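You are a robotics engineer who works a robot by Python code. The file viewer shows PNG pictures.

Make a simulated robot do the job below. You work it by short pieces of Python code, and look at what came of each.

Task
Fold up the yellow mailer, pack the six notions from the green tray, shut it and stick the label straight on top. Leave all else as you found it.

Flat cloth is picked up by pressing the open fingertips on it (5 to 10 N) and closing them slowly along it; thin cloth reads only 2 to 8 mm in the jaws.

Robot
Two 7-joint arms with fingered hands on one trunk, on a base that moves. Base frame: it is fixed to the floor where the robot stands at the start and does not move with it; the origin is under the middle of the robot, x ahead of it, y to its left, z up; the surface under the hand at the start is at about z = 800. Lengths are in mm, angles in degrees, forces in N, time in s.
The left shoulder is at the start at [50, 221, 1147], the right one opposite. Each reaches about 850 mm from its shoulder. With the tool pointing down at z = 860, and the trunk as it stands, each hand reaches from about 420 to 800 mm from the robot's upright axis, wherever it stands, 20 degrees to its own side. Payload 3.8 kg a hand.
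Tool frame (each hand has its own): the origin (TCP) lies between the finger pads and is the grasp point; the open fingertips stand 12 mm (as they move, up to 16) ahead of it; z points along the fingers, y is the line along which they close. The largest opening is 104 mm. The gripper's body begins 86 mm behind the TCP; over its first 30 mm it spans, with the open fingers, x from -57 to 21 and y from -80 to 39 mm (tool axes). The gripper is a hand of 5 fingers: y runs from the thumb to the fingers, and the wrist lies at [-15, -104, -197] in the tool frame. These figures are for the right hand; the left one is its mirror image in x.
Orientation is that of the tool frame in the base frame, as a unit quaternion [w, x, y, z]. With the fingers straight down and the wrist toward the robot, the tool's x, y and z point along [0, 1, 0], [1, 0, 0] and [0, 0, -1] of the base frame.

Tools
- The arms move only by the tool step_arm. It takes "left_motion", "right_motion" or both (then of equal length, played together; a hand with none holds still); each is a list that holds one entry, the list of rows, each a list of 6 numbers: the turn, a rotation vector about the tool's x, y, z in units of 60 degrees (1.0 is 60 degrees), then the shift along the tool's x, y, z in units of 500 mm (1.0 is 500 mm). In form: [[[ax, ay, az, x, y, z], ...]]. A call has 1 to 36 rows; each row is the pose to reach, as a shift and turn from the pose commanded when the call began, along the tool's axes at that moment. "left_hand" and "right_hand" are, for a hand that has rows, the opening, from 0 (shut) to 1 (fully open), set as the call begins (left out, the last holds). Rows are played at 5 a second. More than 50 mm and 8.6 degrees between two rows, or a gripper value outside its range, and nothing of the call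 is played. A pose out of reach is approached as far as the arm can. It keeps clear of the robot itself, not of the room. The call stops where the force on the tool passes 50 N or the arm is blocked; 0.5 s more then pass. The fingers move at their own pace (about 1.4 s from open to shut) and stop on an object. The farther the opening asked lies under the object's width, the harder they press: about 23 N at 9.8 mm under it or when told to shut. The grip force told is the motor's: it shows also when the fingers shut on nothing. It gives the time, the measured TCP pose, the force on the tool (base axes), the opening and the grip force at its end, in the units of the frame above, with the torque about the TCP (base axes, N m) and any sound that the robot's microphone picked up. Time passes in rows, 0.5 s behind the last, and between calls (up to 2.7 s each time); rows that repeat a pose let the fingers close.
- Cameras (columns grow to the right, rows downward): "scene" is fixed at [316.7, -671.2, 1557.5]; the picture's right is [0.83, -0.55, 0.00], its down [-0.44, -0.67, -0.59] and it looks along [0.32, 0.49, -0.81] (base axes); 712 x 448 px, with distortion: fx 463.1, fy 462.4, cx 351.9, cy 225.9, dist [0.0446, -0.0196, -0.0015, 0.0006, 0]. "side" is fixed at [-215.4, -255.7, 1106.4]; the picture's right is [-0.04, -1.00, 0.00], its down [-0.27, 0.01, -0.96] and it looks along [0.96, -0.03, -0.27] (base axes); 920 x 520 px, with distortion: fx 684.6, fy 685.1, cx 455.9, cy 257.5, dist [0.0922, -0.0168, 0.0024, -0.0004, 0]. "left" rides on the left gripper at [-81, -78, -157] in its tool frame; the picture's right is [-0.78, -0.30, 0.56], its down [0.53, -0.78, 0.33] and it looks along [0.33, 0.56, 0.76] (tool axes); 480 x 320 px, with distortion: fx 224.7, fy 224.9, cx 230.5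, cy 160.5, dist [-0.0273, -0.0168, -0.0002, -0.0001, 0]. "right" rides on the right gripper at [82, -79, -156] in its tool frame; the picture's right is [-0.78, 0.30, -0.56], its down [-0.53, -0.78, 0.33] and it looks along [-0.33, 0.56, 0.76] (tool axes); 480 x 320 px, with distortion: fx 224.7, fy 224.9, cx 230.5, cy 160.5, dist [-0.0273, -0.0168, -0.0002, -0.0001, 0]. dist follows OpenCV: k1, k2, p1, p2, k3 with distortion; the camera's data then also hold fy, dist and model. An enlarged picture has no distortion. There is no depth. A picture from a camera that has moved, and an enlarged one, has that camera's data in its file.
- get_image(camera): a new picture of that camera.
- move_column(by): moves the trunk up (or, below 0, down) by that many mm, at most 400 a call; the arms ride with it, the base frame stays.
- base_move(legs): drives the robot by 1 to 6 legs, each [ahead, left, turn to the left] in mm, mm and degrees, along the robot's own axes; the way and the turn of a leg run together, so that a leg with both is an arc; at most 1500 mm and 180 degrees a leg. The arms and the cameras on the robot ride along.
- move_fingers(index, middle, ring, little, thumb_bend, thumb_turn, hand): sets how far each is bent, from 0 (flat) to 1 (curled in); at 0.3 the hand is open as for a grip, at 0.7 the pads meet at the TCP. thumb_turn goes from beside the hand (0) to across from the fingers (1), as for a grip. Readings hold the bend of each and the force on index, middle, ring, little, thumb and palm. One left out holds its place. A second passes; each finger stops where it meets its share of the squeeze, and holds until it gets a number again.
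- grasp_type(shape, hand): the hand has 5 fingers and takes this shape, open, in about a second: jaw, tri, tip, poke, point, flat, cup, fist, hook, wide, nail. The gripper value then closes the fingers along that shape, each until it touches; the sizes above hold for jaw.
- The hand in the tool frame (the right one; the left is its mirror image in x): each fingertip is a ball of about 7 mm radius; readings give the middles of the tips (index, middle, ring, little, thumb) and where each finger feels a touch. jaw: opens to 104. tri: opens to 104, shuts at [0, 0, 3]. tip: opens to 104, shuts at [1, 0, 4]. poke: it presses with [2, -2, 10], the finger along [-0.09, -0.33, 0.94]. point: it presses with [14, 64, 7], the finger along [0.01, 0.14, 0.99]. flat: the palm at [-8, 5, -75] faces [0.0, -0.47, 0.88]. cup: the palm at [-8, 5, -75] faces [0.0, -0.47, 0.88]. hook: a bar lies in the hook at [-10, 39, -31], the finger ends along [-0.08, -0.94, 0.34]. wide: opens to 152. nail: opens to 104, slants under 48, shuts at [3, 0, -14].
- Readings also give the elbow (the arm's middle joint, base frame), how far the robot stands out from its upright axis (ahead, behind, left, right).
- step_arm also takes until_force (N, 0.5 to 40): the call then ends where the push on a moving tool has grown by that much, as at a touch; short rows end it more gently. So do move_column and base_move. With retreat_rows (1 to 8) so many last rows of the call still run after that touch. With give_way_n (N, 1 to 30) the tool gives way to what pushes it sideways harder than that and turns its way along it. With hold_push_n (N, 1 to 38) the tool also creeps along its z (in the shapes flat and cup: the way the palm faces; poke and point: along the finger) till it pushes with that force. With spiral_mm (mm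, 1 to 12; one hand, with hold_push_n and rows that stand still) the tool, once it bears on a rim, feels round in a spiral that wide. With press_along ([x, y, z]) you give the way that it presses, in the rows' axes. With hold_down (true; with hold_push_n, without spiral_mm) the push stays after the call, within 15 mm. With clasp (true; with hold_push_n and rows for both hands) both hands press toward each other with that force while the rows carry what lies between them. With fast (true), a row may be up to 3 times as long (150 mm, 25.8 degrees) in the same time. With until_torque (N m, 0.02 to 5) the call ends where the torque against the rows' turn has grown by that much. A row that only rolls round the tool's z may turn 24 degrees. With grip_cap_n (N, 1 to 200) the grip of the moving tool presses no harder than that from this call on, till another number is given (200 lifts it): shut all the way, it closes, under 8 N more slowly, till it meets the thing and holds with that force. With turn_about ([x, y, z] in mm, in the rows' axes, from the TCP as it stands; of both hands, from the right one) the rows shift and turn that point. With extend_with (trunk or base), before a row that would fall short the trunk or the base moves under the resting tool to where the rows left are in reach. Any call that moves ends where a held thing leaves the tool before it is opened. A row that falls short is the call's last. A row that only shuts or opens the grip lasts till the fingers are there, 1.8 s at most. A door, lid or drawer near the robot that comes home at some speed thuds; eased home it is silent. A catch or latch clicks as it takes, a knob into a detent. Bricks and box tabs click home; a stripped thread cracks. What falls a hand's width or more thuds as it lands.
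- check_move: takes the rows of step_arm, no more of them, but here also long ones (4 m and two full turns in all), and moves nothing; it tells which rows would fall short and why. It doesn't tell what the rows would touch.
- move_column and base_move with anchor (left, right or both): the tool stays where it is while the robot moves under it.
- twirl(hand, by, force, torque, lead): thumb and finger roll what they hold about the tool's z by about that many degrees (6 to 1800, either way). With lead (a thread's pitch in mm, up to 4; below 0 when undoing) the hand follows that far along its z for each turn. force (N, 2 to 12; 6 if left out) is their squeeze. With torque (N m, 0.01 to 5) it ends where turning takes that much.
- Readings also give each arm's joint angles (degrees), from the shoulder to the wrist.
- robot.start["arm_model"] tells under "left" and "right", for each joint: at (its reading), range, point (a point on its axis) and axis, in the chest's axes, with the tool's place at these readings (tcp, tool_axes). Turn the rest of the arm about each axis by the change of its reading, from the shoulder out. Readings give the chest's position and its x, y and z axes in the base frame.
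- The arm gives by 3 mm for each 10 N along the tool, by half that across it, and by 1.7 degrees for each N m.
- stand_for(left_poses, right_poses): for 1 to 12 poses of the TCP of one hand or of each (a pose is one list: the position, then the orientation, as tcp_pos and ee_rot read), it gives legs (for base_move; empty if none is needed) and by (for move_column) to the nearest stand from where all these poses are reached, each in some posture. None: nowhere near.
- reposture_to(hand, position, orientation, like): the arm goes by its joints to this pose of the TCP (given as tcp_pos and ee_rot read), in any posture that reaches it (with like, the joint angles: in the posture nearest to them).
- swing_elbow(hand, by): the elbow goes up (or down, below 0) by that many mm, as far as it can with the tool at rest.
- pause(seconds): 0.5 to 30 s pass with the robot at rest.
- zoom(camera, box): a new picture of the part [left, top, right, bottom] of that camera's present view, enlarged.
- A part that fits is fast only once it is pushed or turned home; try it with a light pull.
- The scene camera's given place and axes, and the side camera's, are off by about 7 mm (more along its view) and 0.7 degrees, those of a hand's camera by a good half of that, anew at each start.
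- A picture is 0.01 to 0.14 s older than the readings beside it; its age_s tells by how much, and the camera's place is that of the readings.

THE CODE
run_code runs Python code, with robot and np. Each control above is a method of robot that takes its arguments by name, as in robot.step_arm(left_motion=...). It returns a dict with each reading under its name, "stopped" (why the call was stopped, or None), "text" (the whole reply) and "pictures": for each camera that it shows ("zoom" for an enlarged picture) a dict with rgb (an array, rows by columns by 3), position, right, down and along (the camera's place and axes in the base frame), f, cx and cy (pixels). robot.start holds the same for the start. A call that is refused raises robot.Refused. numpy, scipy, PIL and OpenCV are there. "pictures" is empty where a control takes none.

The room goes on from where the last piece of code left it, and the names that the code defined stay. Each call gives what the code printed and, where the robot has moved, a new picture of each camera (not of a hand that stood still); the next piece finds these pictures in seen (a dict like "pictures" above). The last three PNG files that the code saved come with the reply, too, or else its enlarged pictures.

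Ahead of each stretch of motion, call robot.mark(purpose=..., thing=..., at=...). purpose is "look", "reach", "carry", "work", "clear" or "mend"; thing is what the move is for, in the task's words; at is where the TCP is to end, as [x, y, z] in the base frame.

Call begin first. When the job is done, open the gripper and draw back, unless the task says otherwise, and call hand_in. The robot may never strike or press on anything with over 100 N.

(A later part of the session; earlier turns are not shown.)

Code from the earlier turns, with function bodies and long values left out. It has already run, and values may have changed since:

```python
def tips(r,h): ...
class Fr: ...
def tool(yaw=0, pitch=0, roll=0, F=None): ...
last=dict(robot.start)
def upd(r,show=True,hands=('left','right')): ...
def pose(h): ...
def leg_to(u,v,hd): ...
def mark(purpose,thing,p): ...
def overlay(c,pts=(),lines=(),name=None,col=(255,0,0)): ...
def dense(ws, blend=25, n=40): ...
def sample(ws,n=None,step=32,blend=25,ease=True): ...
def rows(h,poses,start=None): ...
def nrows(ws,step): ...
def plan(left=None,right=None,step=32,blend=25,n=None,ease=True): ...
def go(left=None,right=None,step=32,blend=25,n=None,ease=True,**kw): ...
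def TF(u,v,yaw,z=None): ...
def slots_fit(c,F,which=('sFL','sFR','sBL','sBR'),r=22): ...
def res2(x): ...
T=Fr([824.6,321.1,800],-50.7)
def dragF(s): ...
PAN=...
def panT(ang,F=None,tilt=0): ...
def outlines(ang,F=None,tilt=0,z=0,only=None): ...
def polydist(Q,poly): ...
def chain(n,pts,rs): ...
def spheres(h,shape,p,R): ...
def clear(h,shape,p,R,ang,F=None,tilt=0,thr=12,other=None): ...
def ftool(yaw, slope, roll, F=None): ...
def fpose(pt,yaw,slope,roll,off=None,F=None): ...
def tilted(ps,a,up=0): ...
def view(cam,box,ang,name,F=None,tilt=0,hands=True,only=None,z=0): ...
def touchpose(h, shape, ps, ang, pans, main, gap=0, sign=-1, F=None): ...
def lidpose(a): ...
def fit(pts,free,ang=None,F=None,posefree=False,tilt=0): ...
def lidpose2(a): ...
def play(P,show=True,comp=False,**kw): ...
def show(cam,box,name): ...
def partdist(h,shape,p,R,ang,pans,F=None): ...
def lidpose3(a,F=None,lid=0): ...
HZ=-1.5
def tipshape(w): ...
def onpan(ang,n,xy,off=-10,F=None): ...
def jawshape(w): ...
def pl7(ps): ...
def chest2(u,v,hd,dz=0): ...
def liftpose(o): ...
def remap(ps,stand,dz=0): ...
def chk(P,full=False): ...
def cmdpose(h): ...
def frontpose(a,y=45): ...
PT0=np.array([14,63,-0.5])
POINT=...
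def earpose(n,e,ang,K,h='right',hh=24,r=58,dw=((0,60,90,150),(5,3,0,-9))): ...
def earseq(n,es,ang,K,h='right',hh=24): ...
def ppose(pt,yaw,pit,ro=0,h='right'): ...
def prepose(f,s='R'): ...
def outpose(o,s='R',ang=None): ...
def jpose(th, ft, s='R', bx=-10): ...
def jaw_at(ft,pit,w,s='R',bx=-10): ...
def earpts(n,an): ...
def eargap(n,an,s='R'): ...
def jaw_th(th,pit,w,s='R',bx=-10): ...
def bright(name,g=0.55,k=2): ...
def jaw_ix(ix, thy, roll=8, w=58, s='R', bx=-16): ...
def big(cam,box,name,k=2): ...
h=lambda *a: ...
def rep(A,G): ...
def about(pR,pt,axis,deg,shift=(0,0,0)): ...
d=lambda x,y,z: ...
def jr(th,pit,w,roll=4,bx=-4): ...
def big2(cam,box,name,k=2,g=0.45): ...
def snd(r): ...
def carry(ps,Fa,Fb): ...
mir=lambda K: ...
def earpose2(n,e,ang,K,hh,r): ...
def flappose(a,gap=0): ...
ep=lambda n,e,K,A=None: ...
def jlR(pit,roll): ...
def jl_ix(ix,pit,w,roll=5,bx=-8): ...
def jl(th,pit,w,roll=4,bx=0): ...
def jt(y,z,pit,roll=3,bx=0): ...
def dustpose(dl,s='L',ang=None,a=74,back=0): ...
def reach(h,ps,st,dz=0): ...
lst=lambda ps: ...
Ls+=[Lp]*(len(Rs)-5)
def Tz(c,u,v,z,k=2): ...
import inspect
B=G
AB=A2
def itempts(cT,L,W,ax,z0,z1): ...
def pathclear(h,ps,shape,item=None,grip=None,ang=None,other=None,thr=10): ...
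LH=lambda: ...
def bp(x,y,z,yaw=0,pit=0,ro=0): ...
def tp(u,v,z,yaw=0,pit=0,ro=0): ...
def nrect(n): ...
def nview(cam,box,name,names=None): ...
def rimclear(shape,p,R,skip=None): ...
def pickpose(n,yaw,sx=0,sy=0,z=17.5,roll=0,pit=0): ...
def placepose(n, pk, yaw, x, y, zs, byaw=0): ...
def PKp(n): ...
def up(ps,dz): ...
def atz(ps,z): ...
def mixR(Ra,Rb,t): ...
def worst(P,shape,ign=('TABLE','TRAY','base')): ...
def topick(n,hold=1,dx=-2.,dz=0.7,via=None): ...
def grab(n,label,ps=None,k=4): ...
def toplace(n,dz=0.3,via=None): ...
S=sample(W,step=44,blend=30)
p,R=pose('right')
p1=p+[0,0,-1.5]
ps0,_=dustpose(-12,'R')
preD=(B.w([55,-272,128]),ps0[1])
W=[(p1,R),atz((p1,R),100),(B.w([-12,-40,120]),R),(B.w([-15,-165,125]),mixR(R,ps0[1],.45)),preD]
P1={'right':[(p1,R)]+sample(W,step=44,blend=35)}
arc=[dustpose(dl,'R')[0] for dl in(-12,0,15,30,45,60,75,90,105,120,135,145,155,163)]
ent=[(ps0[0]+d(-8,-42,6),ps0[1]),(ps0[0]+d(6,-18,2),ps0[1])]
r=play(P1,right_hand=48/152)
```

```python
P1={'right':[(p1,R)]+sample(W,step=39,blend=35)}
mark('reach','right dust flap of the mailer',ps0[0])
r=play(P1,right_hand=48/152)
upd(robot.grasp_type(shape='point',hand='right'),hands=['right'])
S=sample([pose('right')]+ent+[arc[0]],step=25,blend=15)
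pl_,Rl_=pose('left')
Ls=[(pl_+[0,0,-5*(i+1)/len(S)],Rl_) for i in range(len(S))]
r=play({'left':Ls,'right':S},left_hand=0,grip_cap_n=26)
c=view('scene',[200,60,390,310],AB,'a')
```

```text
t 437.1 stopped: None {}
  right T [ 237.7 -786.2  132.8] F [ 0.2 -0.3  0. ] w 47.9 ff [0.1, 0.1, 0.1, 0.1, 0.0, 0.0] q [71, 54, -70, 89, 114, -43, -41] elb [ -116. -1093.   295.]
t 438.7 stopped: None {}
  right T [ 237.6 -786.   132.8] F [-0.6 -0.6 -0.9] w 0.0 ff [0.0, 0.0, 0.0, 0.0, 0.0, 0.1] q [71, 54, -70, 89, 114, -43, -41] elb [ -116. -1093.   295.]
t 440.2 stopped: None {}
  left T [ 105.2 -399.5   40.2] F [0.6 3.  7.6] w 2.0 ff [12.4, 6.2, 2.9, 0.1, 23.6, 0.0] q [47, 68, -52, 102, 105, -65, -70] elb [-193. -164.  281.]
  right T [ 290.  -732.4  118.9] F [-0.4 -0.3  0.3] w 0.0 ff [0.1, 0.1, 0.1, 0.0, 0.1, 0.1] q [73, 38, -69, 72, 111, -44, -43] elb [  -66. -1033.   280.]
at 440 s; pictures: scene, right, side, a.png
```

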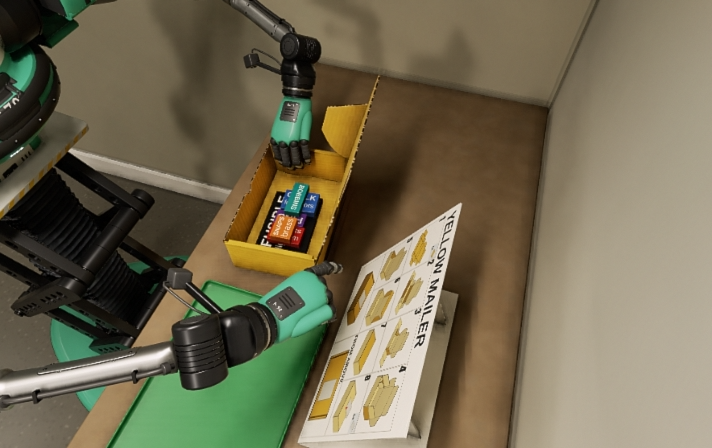

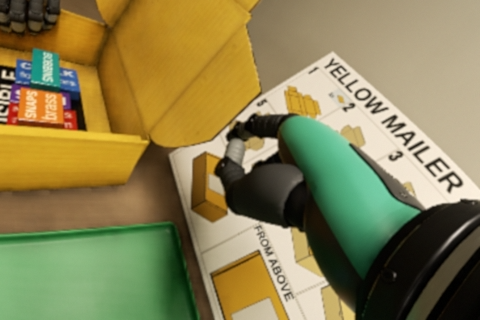

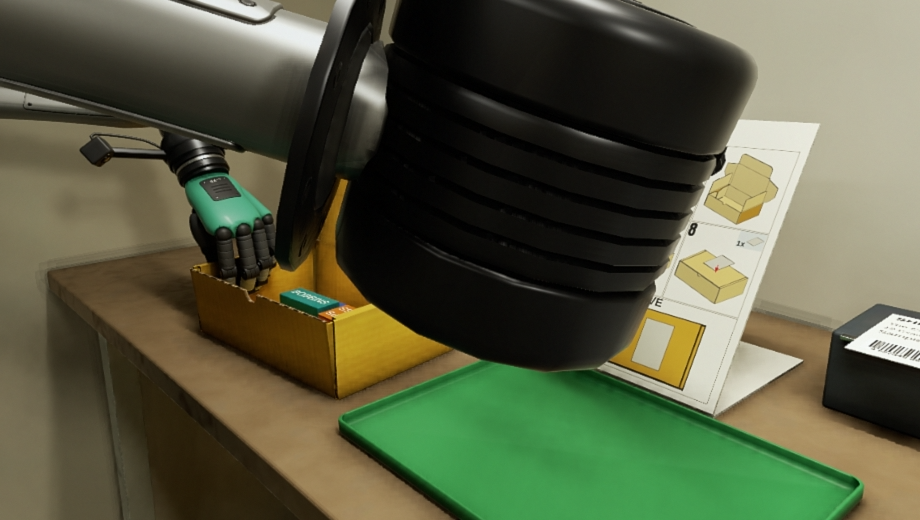

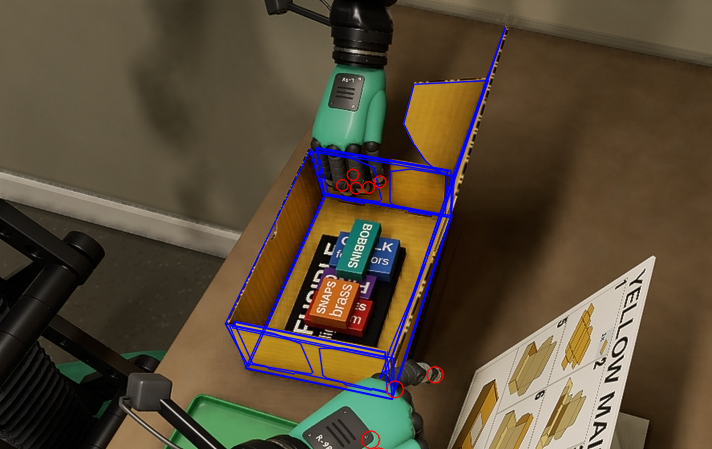

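```python
c=view('right',[60,0,330,180],AB,'a')
print(B.l(tips(last,'right')[0]).round(1), onpan(AB,'DR',(232,-187.5),0).round(0), B.l(onpan(AB,'DR',(232,-187.5),0)).round(1))
```

```text
[ 139.2 -170.   137.9] [ 457. -329.  953.] [  97.3 -187.3  149.6]
at 440 s; pictures: a.png
```

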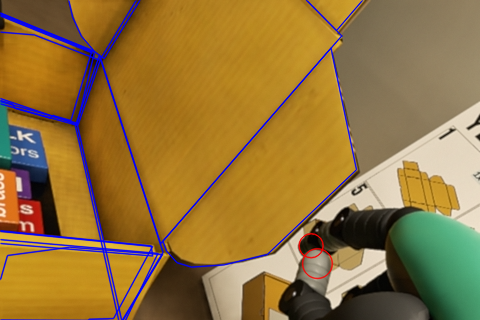

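```python
mark('work','right dust flap of the mailer',arc[10][0])
P={'right':sample([pose('right')]+arc[1:11],step=20,blend=10)}
print(len(P['right']))
r=play(P)
print(last['left_ft_force'],last.get('right_touch'))
ps,A=dustpose(135,'R')
c=view('scene',[200,60,390,310],A,'a')
```

```text
16
t 443.9 stopped: None {}
  right T [ 198.7 -638.7  129. ] F [-1.2 -1.  -0.6] w 0.0 ff [1.5, 0.1, 0.0, 0.0, 0.1, 0.1] q [50, 41, -63, 116, 7, -41, 53] elb [ -123. -1043.   205.]
[0.4, 2.4, 8.2] [[19.0, 71.2, 4.3], None, None, None, None]
at 444 s; pictures: scene, right, side, a.png
```

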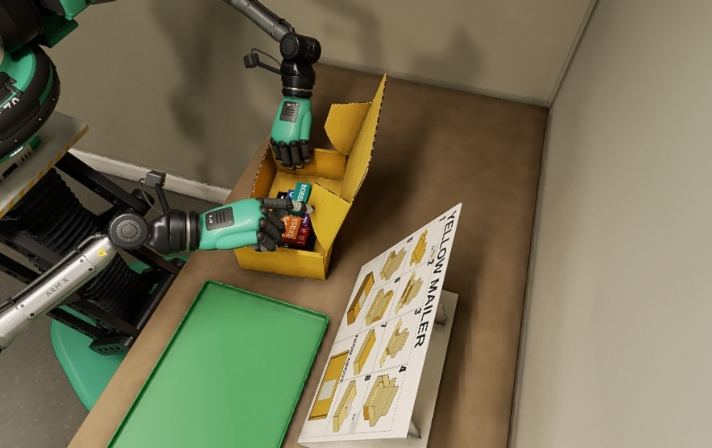

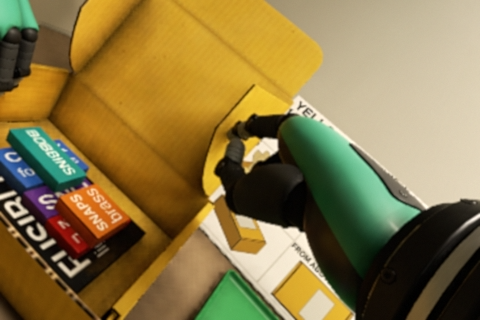

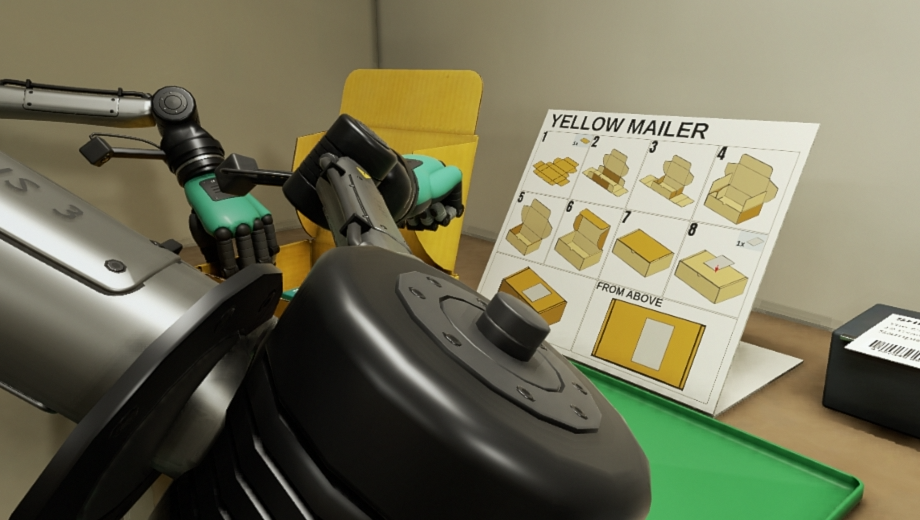

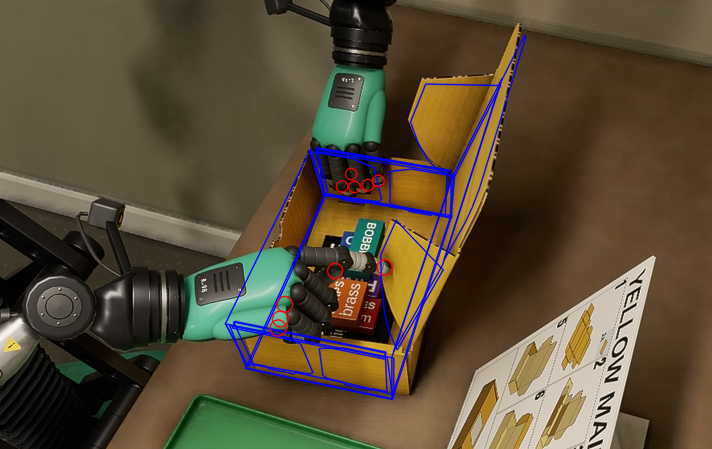

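```python
c7=big('scene',[220,170,400,300],'a')
c8=big('scene',[250,60,410,200],'b')
```

```text
at 444 s; pictures: a.png, b.png
```

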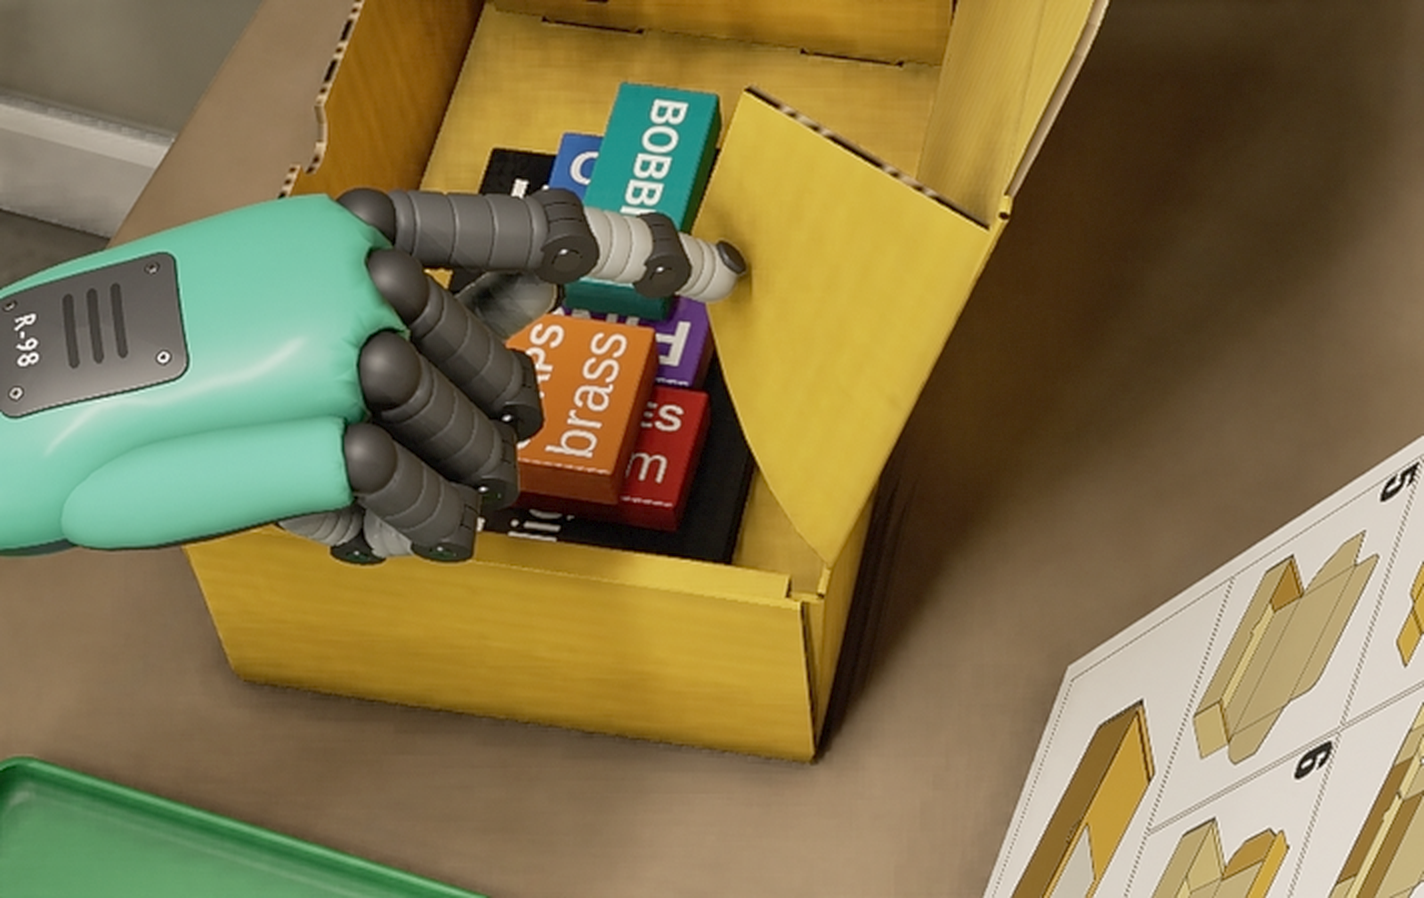

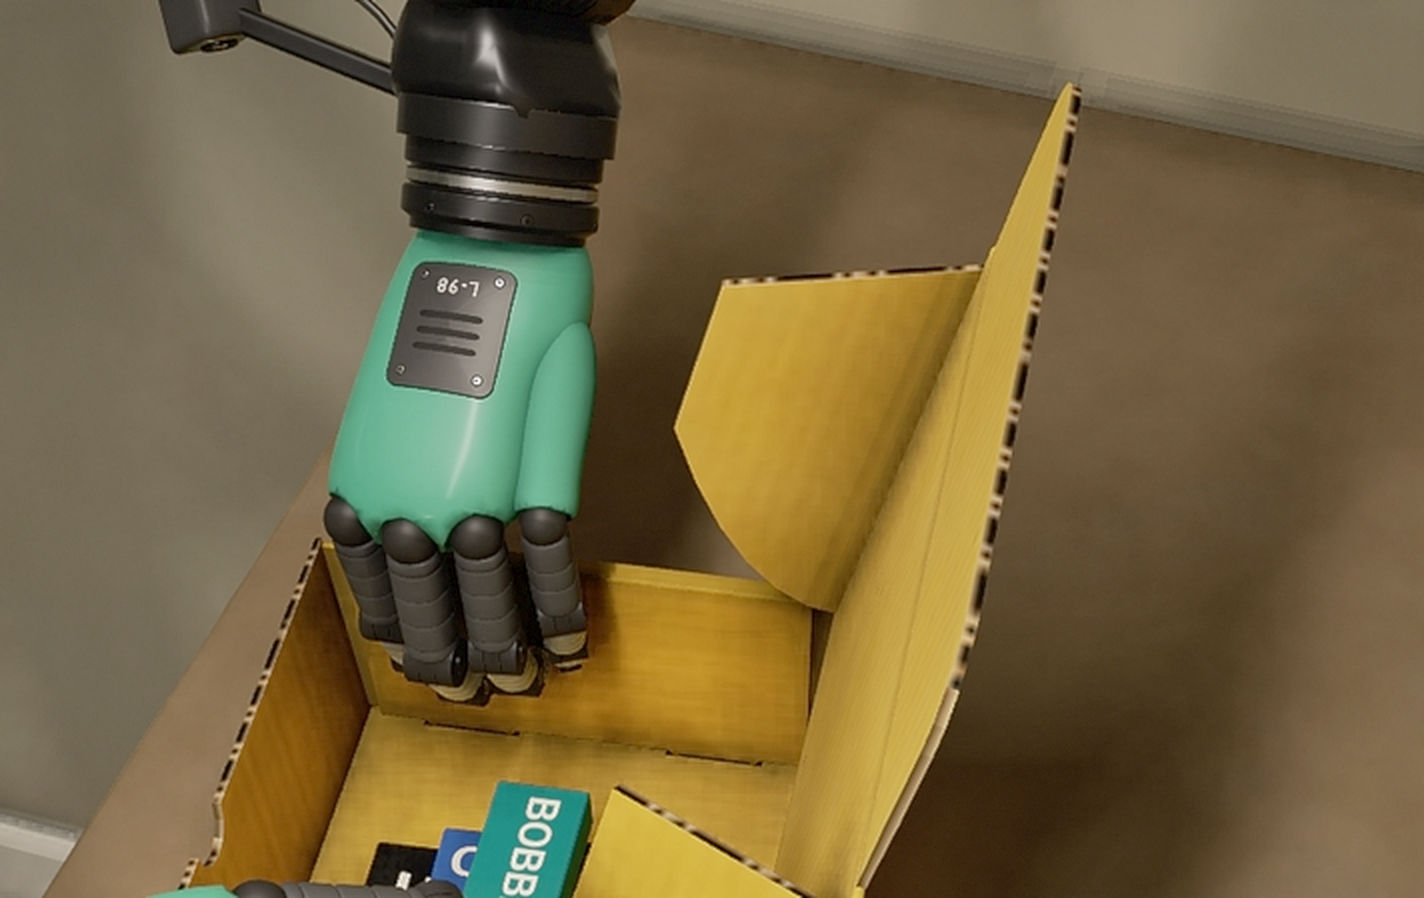

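```python
pts=[(c7,'OR',(-80,-129,-1.5),h(234,677)),(c7,'OR',(80,-129,-1.5),h(812,762)),(c7,'OR',(80,-208,-1.5),h(800,605)),
(c8,'F',(-158,125.5),h(317,540)),(c8,'DL',(281.5,187.5),h(722,284)),(c8,'DL',(226,187.5),h(675,428)),(c8,'DL',(306,118.5),h(983,267)),(c7,'DR',(281.5,-187.5),h(747,90)),(c7,'DR',(306,-118.5),h(990,229)),(c7,'lid',(158.5,-118.5),h(823,575))]
A2,G=fit(pts,['F','Bk','lid','DL','DR'],A,F=B,posefree=True)
c=view('scene',[200,60,390,310],A2,'a',F=G)
print(G.l(pose('left')[0]),G.l(tips(last,'right')[0]))
```

```text
{'F': 84.7, 'Bk': 85.3, 'lid': -11.0, 'DR': 123.8, 'FL': 90, 'FR': 90, 'BL': 90, 'BR': 90, 'OL': 90, 'OR': 90, 'SL': 75, 'SR': 75, 'IL': 105, 'IR': 105, 'DL': 100.9} res [1.1, 0.2, -0.1, 0.0, -0.9, -0.2, 0.1, -0.8, -1.0, 0.3, -0.2, -0.3, 0.4, 0.1, 0.1, 0.2, 0.1, 1.3, 0.4, -0.6] [ 164.3 -514.5    3. ] 8.7
[-43.3261987  122.92024916  37.9       ] [ 58.66502367 -94.09533566 163.14448581]
at 444 s; pictures: a.png
```

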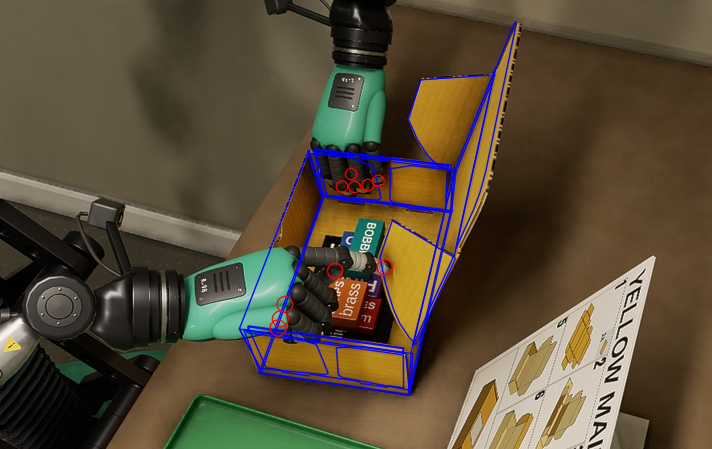

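```python
B=G;AB.update({'Bk':A2['Bk'],'lid':-10.5})
arc=[dustpose(dl,'R')[0] for dl in(135,145,152,160)]
S=sample([pose('right')]+arc,step=12,blend=10)
pl_,Rl_=pose('left')
Ls=[(pl_+[0,0,-6*min(1,(i+1)/2)],Rl_) for i in range(len(S))]
mark('work','right dust flap of the mailer',arc[-1][0])
r=play({'left':Ls,'right':[pose('right')]+S[:-2]+S[-1:]})
print(last.get('right_touch'))
ps,A=dustpose(160,'R')
c=view('scene',[200,60,390,310],A,'a')
c7=big('scene',[220,170,400,300],'b')
c8=big('scene',[250,60,410,200],'c')
```

```text
t 446.4 stopped: None {}
  left T [ 105.1 -399.1   40.4] F [-3.1  2.5 17.7] w 1.4 ff [13.4, 7.4, 1.7, 0.0, 25.9, 0.1] q [46, 68, -52, 101, 105, -65, -70] elb [-195. -165.  281.]
  right T [ 227.2 -608.6  116.6] F [-1.3 -1.1 -0.2] w 0.0 ff [1.7, 0.0, 0.0, 0.1, 0.1, 0.0] q [42, 28, -59, 108, -13, -43, 59] elb [-126. -988.  160.]
[[17.9, 69.3, 4.6], None, None, None, None]
at 446 s; pictures: scene, right, side, a.png, b.png, c.png
```

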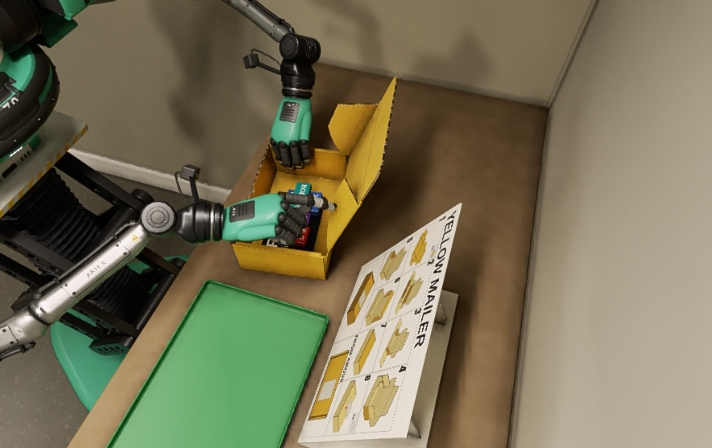

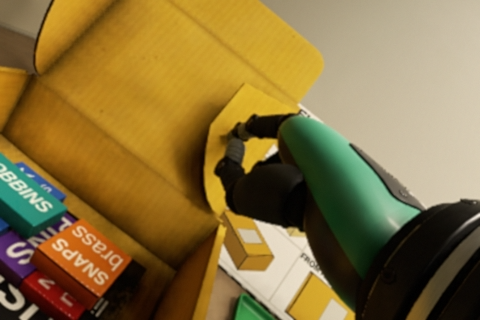

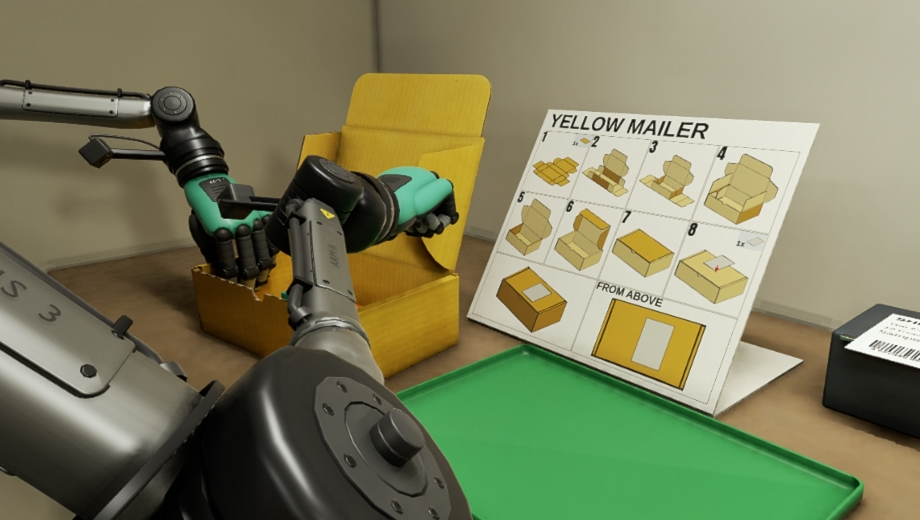

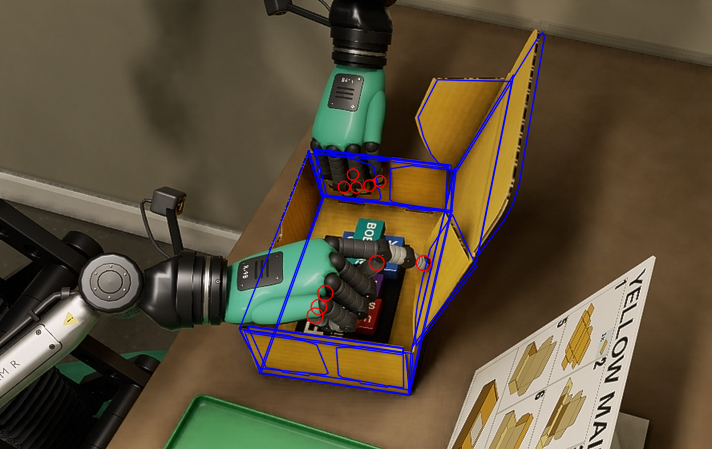

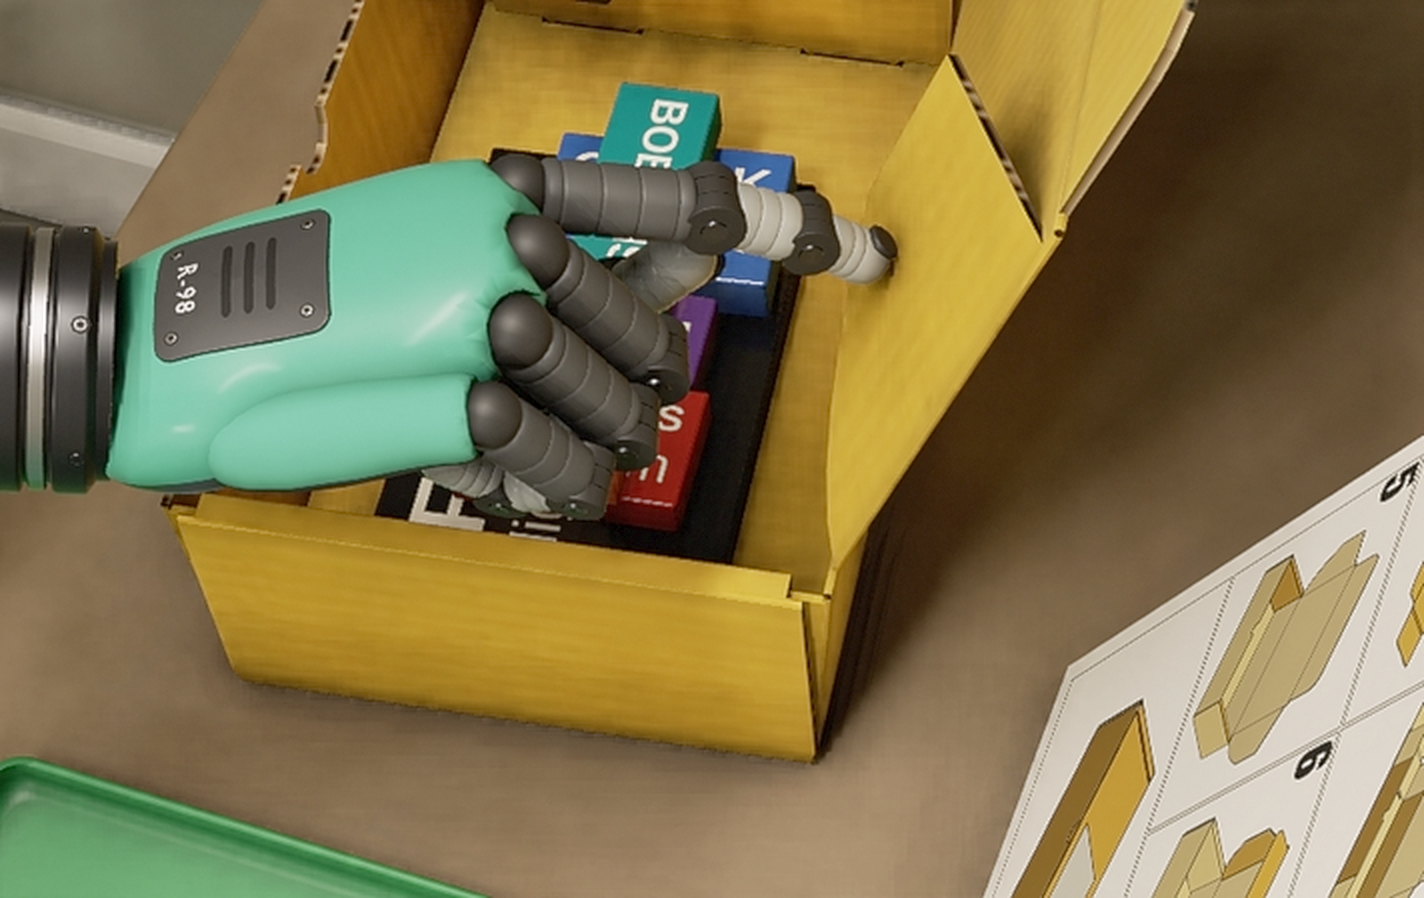

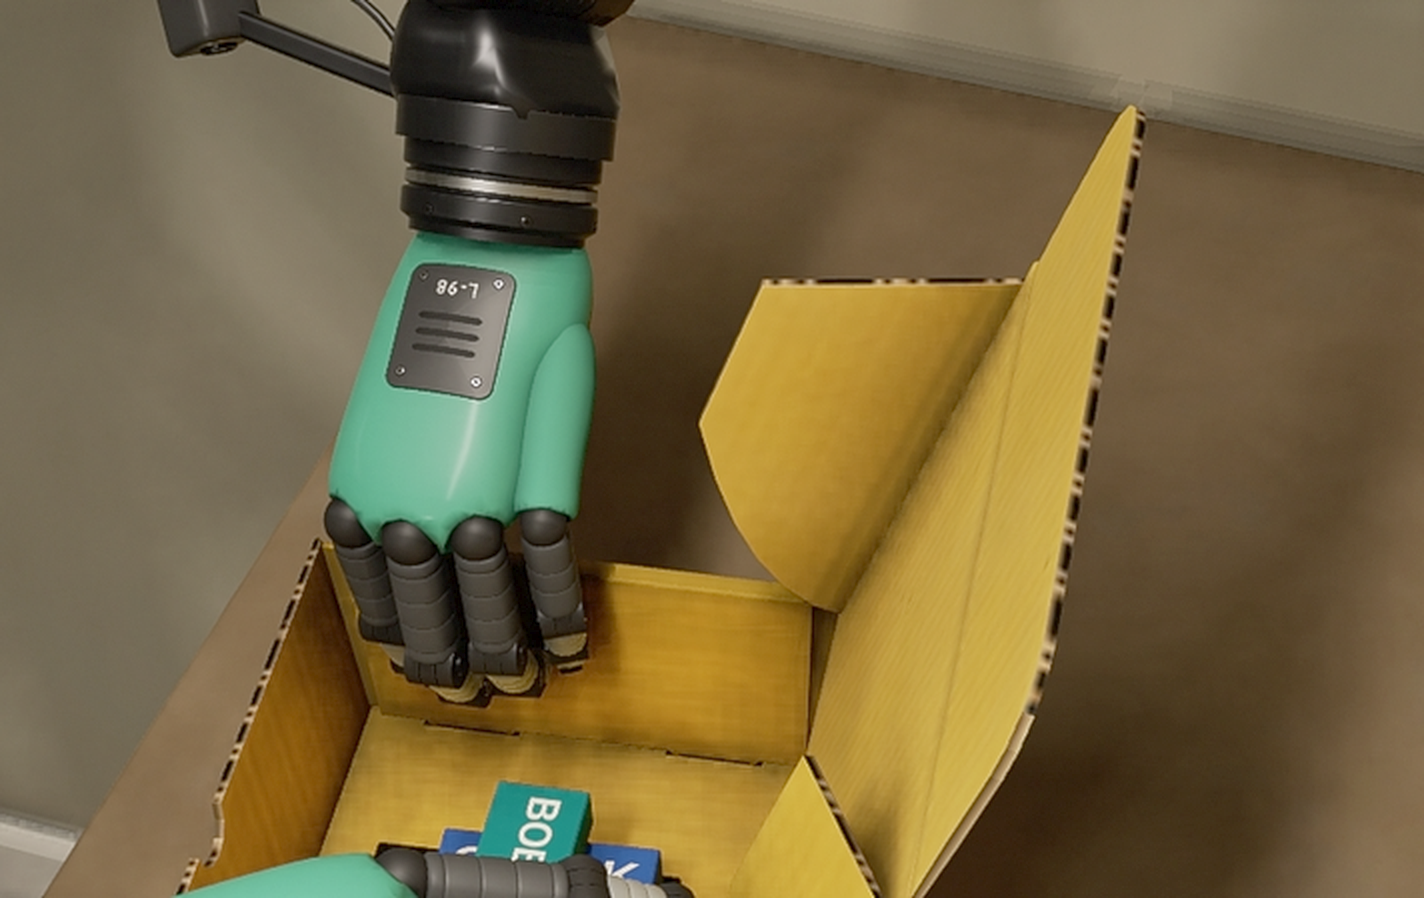

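```python
pts=[(c7,'OR',(-80,-129,-1.5),h(234,677)),(c7,'OR',(80,-129,-1.5),h(812,762)),(c7,'OR',(80,-208,-1.5),h(800,605)),
(c8,'F',(-158,125.5),h(317,540)),(c8,'DL',(281.5,187.5),h(763,283)),(c8,'DL',(226,187.5),h(700,422)),(c8,'DL',(306,118.5),h(1024,281)),(c7,'DR',(281.5,-187.5),h(951,57)),(c7,'DR',(306,-118.5),h(1042,240)),(c7,'lid',(158.5,-118.5),h(830,577))]
A2,G=fit(pts,['F','Bk','lid','DL','DR'],A,F=B,posefree=True)
```

```text
{'F': 84.6, 'Bk': 83.8, 'lid': -13.3, 'DR': 158.7, 'FL': 90, 'FR': 90, 'BL': 90, 'BR': 90, 'OL': 90, 'OR': 90, 'SL': 75, 'SR': 75, 'IL': 105, 'IR': 105, 'DL': 100.7} res [1.2, -0.2, 0.0, -0.3, -0.9, -0.5, 0.1, -1.1, -1.4, 0.1, -0.1, -0.1, 0.1, -0.2, -0.1, 0.7, 0.4, 2.8, 0.7, -1.1] [ 164.3 -514.1    3. ] 8.6
at 446 s; pictures: none, as the robot has not moved
```

```python
B=G;AB.update({'Bk':85.5,'lid':-12,'DR':91,'DL':101,'F':84.6})
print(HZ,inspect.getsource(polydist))
FT=np.array([-3,59,3.7])
def creasepose(t,r,pit,lean,y=-42,w=104):
    A=dict(AB);A['tuck']=t;A['lid']=90-lean-A['Bk']
    R=tool(0,pit,0,F=B);tip=FT*[1,0,1]+[0,w/2+7,0]
    p=onpan(A,'tuck',(313+r,y),-10.5)-R@tip
    return (p,R),A
def cl2(h,shape,ps,A,thr=25,other=None):
    C,r,nm=spheres(h,shape,*ps);out={};nm=np.array(nm)
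    for n,(Rp,op) in panT(A,B,0).items():
        dd=polydist((C-op)@Rp,PAN[n][3])-r
        for g in set(nm):
            m=dd[nm==g].min()
            if m<thr and (n in('lid','tuck') or m==dd.min()): out[n+':'+g]=round(float(m),0)
    if other:
        o=clear(h,shape,*ps,A,other=other)
        if 'HAND' in o: out['HAND']=o['HAND']
    return dict(sorted(out.items()))
for t,r,pit,lean in((0,58,55,16.5),(0,60,63,16.5),(15,60,70,18),(30,60,76,20),(45,58,82,20),(55,54,82,19),(65,50,79,18),(80,48,72,17),(95,47,66,16),(108,47,62,16)):
    ps,A=creasepose(t,r,pit,lean);q,e,_=reach('right',ps,(-336,-653,0))
    print(t,pit,B.l(ps[0]).round(0),cl2('right',jawshape(104),ps,A,other=LH()),q.round(0),round(e))
```

```text
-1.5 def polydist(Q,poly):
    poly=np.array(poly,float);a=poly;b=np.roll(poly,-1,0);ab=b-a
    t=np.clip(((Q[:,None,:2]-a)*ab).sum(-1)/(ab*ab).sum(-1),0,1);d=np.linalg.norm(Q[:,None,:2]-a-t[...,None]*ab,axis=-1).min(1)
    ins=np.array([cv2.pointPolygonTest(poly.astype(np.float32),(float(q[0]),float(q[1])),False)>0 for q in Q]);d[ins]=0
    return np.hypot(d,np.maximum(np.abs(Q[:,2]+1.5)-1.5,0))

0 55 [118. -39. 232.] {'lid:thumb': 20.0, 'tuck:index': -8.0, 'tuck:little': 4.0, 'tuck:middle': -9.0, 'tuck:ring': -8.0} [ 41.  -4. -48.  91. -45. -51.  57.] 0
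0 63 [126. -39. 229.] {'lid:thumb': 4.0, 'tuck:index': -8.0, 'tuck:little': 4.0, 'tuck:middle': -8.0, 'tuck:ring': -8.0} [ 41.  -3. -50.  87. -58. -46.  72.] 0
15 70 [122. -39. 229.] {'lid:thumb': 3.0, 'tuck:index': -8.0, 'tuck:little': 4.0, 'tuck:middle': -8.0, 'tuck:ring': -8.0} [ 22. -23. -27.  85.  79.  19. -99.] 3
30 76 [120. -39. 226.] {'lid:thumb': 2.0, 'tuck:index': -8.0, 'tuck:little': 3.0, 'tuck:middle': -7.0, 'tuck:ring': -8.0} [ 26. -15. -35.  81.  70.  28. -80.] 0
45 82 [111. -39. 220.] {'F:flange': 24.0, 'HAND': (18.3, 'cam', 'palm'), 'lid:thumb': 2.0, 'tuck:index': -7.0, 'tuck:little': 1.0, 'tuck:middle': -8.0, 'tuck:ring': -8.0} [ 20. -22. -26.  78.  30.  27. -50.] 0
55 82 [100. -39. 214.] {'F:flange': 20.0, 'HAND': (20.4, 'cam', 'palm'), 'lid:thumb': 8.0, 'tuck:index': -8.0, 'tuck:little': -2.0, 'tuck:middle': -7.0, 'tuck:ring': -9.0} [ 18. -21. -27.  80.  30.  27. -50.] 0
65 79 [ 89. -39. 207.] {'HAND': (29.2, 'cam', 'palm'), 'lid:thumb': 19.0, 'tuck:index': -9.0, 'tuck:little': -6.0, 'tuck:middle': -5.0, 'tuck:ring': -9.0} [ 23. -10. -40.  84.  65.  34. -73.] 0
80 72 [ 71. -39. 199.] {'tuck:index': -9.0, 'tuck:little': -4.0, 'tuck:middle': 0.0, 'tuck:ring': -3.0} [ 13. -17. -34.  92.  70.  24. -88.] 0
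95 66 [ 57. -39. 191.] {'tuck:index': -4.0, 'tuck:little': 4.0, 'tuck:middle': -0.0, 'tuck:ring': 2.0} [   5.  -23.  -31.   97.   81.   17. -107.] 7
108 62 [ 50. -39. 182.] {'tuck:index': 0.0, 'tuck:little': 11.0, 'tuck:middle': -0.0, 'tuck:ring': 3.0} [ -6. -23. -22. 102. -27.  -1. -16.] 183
at 446 s; pictures: none, as the robot has not moved
```

```python
from scipy.optimize import brentq
def gdist(C,r,nm,A,pan,groups):
    Rp,op=panT(A,B,0)[pan];m=np.isin(nm,groups)
    return (polydist((C[m]-op)@Rp,PAN[pan][3])-r[m]).min()
FG=['index','middle','ring','little']
def creasepose(t,ze,pit,lean,w,y=-30):
    # tuck's free edge at tool z=ze, fingers just touching the tuck
    A=dict(AB);A['tuck']=t;A['lid']=90-lean-A['Bk'];R=tool(0,pit,0,F=B);sh=jawshape(w)
    e=onpan(A,'tuck',(385,y),-3);ye=0.
    for it in range(40):
        p=e-R@[0,ye,ze];C,r,nm=spheres('right',sh,p,R);dd=gdist(C,r,np.array(nm),A,'tuck',FG)
        if dd<0.1: break
        ye+=dd*0.8
    return (p,R),A,ye
def thumbgap(t,ze,pit,lean,w,y=-30):
    ps,A,ye=creasepose(t,ze,pit,lean,w,y);tp_=ps[0]+ps[1]@[0,-(w/2+7),2.5];Rp,op=panT(A,B,0)['lid'];q=(tp_-op)@Rp
    return q[2]-8,313-q[0]
for w in(76,):
  for t,ze,lean in((0,-50,16),(10,-50,14),(20,-50,13),(30,-50,12),(45,-50,12),(60,-50,12),(70,-50,12)):
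    pit=brentq(lambda p:thumbgap(t,ze,p,lean,w)[0],15,100,xtol=.3)
    ps,A,ye=creasepose(t,ze,pit,lean,w)
    print(w,t,round(pit),round(ye),np.round(thumbgap(t,ze,pit,lean,w)),B.l(ps[0]).round(0),cl2('right',jawshape(w),ps,A,thr=22,other=LH()))
```

```text
76 0 31 27 [ 0. 16.] [153. -30. 237.] {'lid:thumb': 0.0, 'tuck:index': 1.0, 'tuck:little': 0.0, 'tuck:middle': 14.0, 'tuck:palm': 21.0, 'tuck:ring': 9.0, 'tuck:thumb': 7.0}
76 10 41 27 [-0. 18.] [143. -30. 243.] {'lid:thumb': -0.0, 'tuck:index': 1.0, 'tuck:little': 0.0, 'tuck:middle': 14.0, 'tuck:palm': 21.0, 'tuck:ring': 9.0, 'tuck:thumb': 9.0}
76 20 50 27 [ 0. 20.] [134. -30. 246.] {'lid:thumb': 0.0, 'tuck:index': 1.0, 'tuck:little': 0.0, 'tuck:middle': 14.0, 'tuck:palm': 21.0, 'tuck:ring': 9.0, 'tuck:thumb': 11.0}
76 30 58 27 [-0. 22.] [126. -30. 248.] {'lid:thumb': -0.0, 'tuck:index': 1.0, 'tuck:little': 0.0, 'tuck:middle': 14.0, 'tuck:palm': 21.0, 'tuck:ring': 9.0, 'tuck:thumb': 14.0}
76 45 69 27 [-0. 27.] [117. -30. 246.] {'lid:thumb': -0.0, 'tuck:index': 1.0, 'tuck:little': 0.0, 'tuck:middle': 14.0, 'tuck:palm': 21.0, 'tuck:ring': 9.0, 'tuck:thumb': 19.0}
76 60 78 27 [-0. 35.] [109. -30. 240.] {'lid:thumb': -0.0, 'tuck:index': 1.0, 'tuck:little': 0.0, 'tuck:middle': 14.0, 'tuck:palm': 22.0, 'tuck:ring': 9.0}
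76 70 82 27 [-0. 42.] [104. -30. 234.] {'HAND': (21.1, 'cam', 'palm'), 'lid:thumb': -0.0, 'tuck:index': 1.0, 'tuck:little': 0.0, 'tuck:middle': 14.0, 'tuck:palm': 22.0, 'tuck:ring': 9.0}
at 446 s; pictures: none, as the robot has not moved
```

```python
CR1=[(0,-50,31,16,76),(10,-50,40,15,76),(20,-50,48,14.5,76),(30,-50,56,14,76),(45,-50,66.5,14,76),(60,-50,74,14,76)]
CR2=[(70,-49,76,14,95),(80,-47,75,14,104),(90,-44,72,15,104),(100,-40,69,15,104),(108,-36,67,15,104)]
for a in CR1+CR2:
    ps,A,ye=creasepose(*a);q,e,_=reach('right',ps,(-336,-653,0))
    print(a,round(ye),np.round(thumbgap(*a)),B.l(ps[0]).round(0),cl2('right',jawshape(a[4]),ps,A,thr=30,other=LH()),q.round(0),round(e))
```

```text
(0, -50, 31, 16, 76) 27 [-1. 16.] [153. -30. 237.] {'lid:thumb': -1.0, 'tuck:index': 1.0, 'tuck:little': 0.0, 'tuck:middle': 14.0, 'tuck:palm': 21.0, 'tuck:ring': 9.0, 'tuck:thumb': 7.0} [ 60. -11. -44.  75. -12. -67.  43.] 0
(10, -50, 40, 15, 76) 27 [-0. 18.] [146. -30. 242.] {'lid:thumb': -0.0, 'tuck:index': 1.0, 'tuck:little': 0.0, 'tuck:middle': 14.0, 'tuck:palm': 21.0, 'tuck:ring': 9.0, 'tuck:thumb': 9.0} [ 54.  -9. -45.  82. -23. -61.  45.] 0
(20, -50, 48, 14.5, 76) 27 [ 0. 20.] [139. -30. 245.] {'lid:thumb': 0.0, 'tuck:index': 1.0, 'tuck:little': 0.0, 'tuck:middle': 14.0, 'tuck:palm': 21.0, 'tuck:ring': 9.0, 'tuck:thumb': 11.0} [ 48.  -8. -46.  85. -34. -55.  50.] 0
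(30, -50, 56, 14, 76) 27 [ 0. 22.] [132. -30. 246.] {'lid:thumb': 0.0, 'tuck:index': 1.0, 'tuck:little': 0.0, 'tuck:middle': 14.0, 'tuck:palm': 21.0, 'tuck:ring': 9.0, 'tuck:thumb': 14.0} [ 45.  -6. -48.  87. -44. -51.  59.] 0
(45, -50, 66.5, 14, 76) 27 [ 0. 27.] [123. -30. 245.] {'lid:thumb': 0.0, 'tuck:index': 1.0, 'tuck:little': 0.0, 'tuck:middle': 14.0, 'tuck:palm': 21.0, 'tuck:ring': 9.0, 'tuck:thumb': 20.0} [ 44.  -2. -54.  86. -61. -48.  76.] 0
(60, -50, 74, 14, 76) 27 [ 2. 36.] [114. -30. 238.] {'lid:thumb': 2.0, 'tuck:index': 1.0, 'tuck:little': 0.0, 'tuck:middle': 14.0, 'tuck:palm': 22.0, 'tuck:ring': 9.0, 'tuck:thumb': 29.0} [ 23. -20. -32.  84.  72.  24. -89.] 0
(70, -49, 76, 14, 95) 30 [ 6. 58.] [105. -30. 227.] {'lid:thumb': 6.0, 'tuck:index': 0.0, 'tuck:little': 1.0, 'tuck:middle': 14.0, 'tuck:palm': 23.0, 'tuck:ring': 9.0} [ 23. -16. -36.  84.  69.  28. -82.] 0
(80, -47, 75, 14, 104) 32 [13. 77.] [ 96. -30. 215.] {'lid:thumb': 13.0, 'tuck:index': 0.0, 'tuck:little': 2.0, 'tuck:middle': 15.0, 'tuck:palm': 26.0, 'tuck:ring': 10.0} [ 21. -16. -36.  85.  69.  28. -82.] 0
(90, -44, 72, 15, 104) 32 [21. 92.] [ 89. -30. 202.] {'lid:index': 26.0, 'lid:middle': 26.0, 'lid:ring': 29.0, 'lid:thumb': 21.0, 'tuck:index': 0.0, 'tuck:little': 3.0, 'tuck:middle': 16.0, 'tuck:palm': 30.0, 'tuck:ring': 11.0} [ 17. -18. -34.  87.  71.  25. -87.] 0
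(100, -40, 69, 15, 104) 33 [ 29. 107.] [ 80. -30. 188.] {'lid:index': 18.0, 'lid:middle': 18.0, 'lid:ring': 22.0, 'lid:thumb': 29.0, 'tuck:index': 0.0, 'tuck:little': 4.0, 'tuck:middle': 5.0, 'tuck:ring': 7.0} [ 13. -20. -32.  89.  72.  22. -92.] 0
(108, -36, 67, 15, 104) 31 [ 34. 115.] [ 75. -30. 181.] {'lid:index': 17.0, 'lid:middle': 16.0, 'lid:ring': 20.0, 'tuck:index': 0.0, 'tuck:little': 8.0, 'tuck:middle': 0.0, 'tuck:ring': 3.0} [ 11. -22. -31.  91.  73.  20. -96.] 0
at 446 s; pictures: none, as the robot has not moved
```

```python
CR=[(0,-50,31,16,76),(10,-50,40,15,76),(20,-50,48,14.5,76),(30,-50,56,14,76),(45,-50,65,14,76),(60,-48,70,14,76),(75,-42,71,14,76),(90,-32,70,14.5,76),(100,-26,69,15,76),(108,-22,68,15,76)]
CP=[creasepose(*a)[0] for a in CR]
for a in CR[4:]:
    ps,A,ye=creasepose(*a)
    print(a,round(ye),np.round(thumbgap(*a)),B.l(ps[0]).round(0),cl2('right',jawshape(a[4]),ps,A,thr=30,other=LH()))
A0=dict(AB);A0['tuck']=0
e0=onpan(A0,'tuck',(385,-30),-1.5);ax=panT(A0,B,0)['tuck'][0][:,0]
Rin=tool(0,14,0,F=B)
above=(e0+ax*26+d(4,0,0),tool(4,14,0,F=B));mid=(e0-ax*18+d(4,0,0),Rin);ins=(CP[0][0]+d(2,0,4),tool(0,25,0,F=B))
for ps in sample([above,mid,ins,CP[0]],step=14,blend=10): print(B.l(ps[0]).round(0),cl2('right',jawshape(76),ps,A0,thr=30,other=LH()))
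back=[dustpose(dl,'R')[0] for dl in(145,120,100)]
off=(B.w([-5,-178,160]),tool(40,26,0,F=B));hi=(B.w([35,-130,290]),tool(20,18,0,F=B));pre=(B.w([95,-50,335]),tool(8,14,0,F=B))
for ps in sample([back[-1],off,hi,pre],step=40,blend=30): print(B.l(ps[0]).round(0),cl2('right',POINT,ps,A0,thr=30,other=LH()))
print(cl2('right',jawshape(104),pre,A0,thr=40))
r=robot.check_move(right_motion=[rows('right',back+[off,hi,pre,above,mid,ins]+CP)]);print(r['text'][:900])
```

```text
(45, -50, 65, 14, 76) 27 [ 2. 28.] [122. -30. 244.] {'lid:thumb': 2.0, 'tuck:index': 1.0, 'tuck:little': 0.0, 'tuck:middle': 14.0, 'tuck:palm': 21.0, 'tuck:ring': 9.0, 'tuck:thumb': 21.0}
(60, -48, 70, 14, 76) 27 [ 9. 40.] [109. -30. 236.] {'lid:thumb': 9.0, 'tuck:index': 1.0, 'tuck:little': 0.0, 'tuck:middle': 14.0, 'tuck:palm': 24.0, 'tuck:ring': 9.0}
(75, -42, 71, 14, 76) 29 [22. 58.] [ 92. -30. 222.] {'lid:thumb': 22.0, 'tuck:index': 0.0, 'tuck:little': 1.0, 'tuck:middle': 15.0, 'tuck:ring': 10.0}
(90, -32, 70, 14.5, 76) 31 [35. 78.] [ 75. -30. 206.] {'lid:index': 28.0, 'lid:middle': 28.0, 'tuck:index': 0.0, 'tuck:little': 2.0, 'tuck:middle': 3.0, 'tuck:ring': 4.0}
(100, -26, 69, 15, 76) 29 [41. 87.] [ 69. -30. 198.] {'tuck:index': 0.0, 'tuck:little': 6.0, 'tuck:middle': 0.0, 'tuck:ring': 2.0}
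(108, -22, 68, 15, 76) 25 [44. 93.] [ 65. -30. 193.] {'tuck:index': 0.0, 'tuck:little': 9.0, 'tuck:middle': 0.0, 'tuck:ring': 3.0}
[161. -30. 316.] {'tuck:thumb': 24.0}
[159. -30. 308.] {'tuck:thumb': 24.0}
[155. -30. 296.] {'tuck:thumb': 24.0}
[151. -30. 283.] {'tuck:thumb': 24.0}
[150. -30. 272.] {'tuck:index': 26.0, 'tuck:little': 28.0, 'tuck:thumb': 22.0}
[151. -30. 264.] {'lid:thumb': 21.0, 'tuck:index': 22.0, 'tuck:little': 23.0, 'tuck:thumb': 17.0}
[153. -30. 255.] {'lid:thumb': 12.0, 'tuck:index': 17.0, 'tuck:little': 18.0, 'tuck:ring': 27.0, 'tuck:thumb': 11.0}
[154. -30. 246.] {'lid:thumb': 6.0, 'tuck:index': 12.0, 'tuck:little': 11.0, 'tuck:middle': 25.0, 'tuck:palm': 28.0, 'tuck:ring': 20.0, 'tuck:thumb': 7.0}
[155. -30. 241.] {'lid:thumb': 3.0, 'tuck:index': 7.0, 'tuck:little': 6.0, 'tuck:middle': 20.0, 'tuck:palm': 23.0, 'tuck:ring': 15.0, 'tuck:thumb': 7.0}
[154. -30. 239.] {'lid:thumb': 2.0, 'tuck:index': 3.0, 'tuck:little': 2.0, 'tuck:middle': 16.0, 'tuck:palm': 22.0, 'tuck:ring': 11.0, 'tuck:thumb': 7.0}
[153. -30. 238.] {'lid:thumb': 1.0, 'tuck:index': 1.0, 'tuck:little': -0.0, 'tuck:middle': 14.0, 'tuck:palm': 22.0, 'tuck:ring': 9.0, 'tuck:thumb': 8.0}
[153. -30. 237.] {'lid:thumb': 1.0, 'tuck:index': -0.0, 'tuck:little': -1.0, 'tuck:middle': 13.0, 'tuck:palm': 22.0, 'tuck:ring': 8.0, 'tuck:thumb': 8.0}
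[  20. -169.  138.] {'DR:index': -5.0}
[   2. -175.  156.] {'DR:index': 6.0}
[   3. -168.  188.] {'DR:index': 6.0}
[  14. -155.  221.] {'DR:index': 24.0}
[  24. -143.  255.] {}
[  35. -129.  286.] {}
[  54. -104.  304.] {}
[ 75. -77. 320.] {}
[ 90. -57. 331.] {}
[ 95. -50. 335.] {}
{}
every row is in reach
right fingertips at the last pose, as now bent (base frame): [[588.0, -205.0, 1052.0], [514.0, -168.0, 1009.0], [499.0, -176.0, 1008.0], [488.0, -182.0, 1010.0], [564.0, -177.0, 1033.0]]
at 446 s; pictures: scene, side
```

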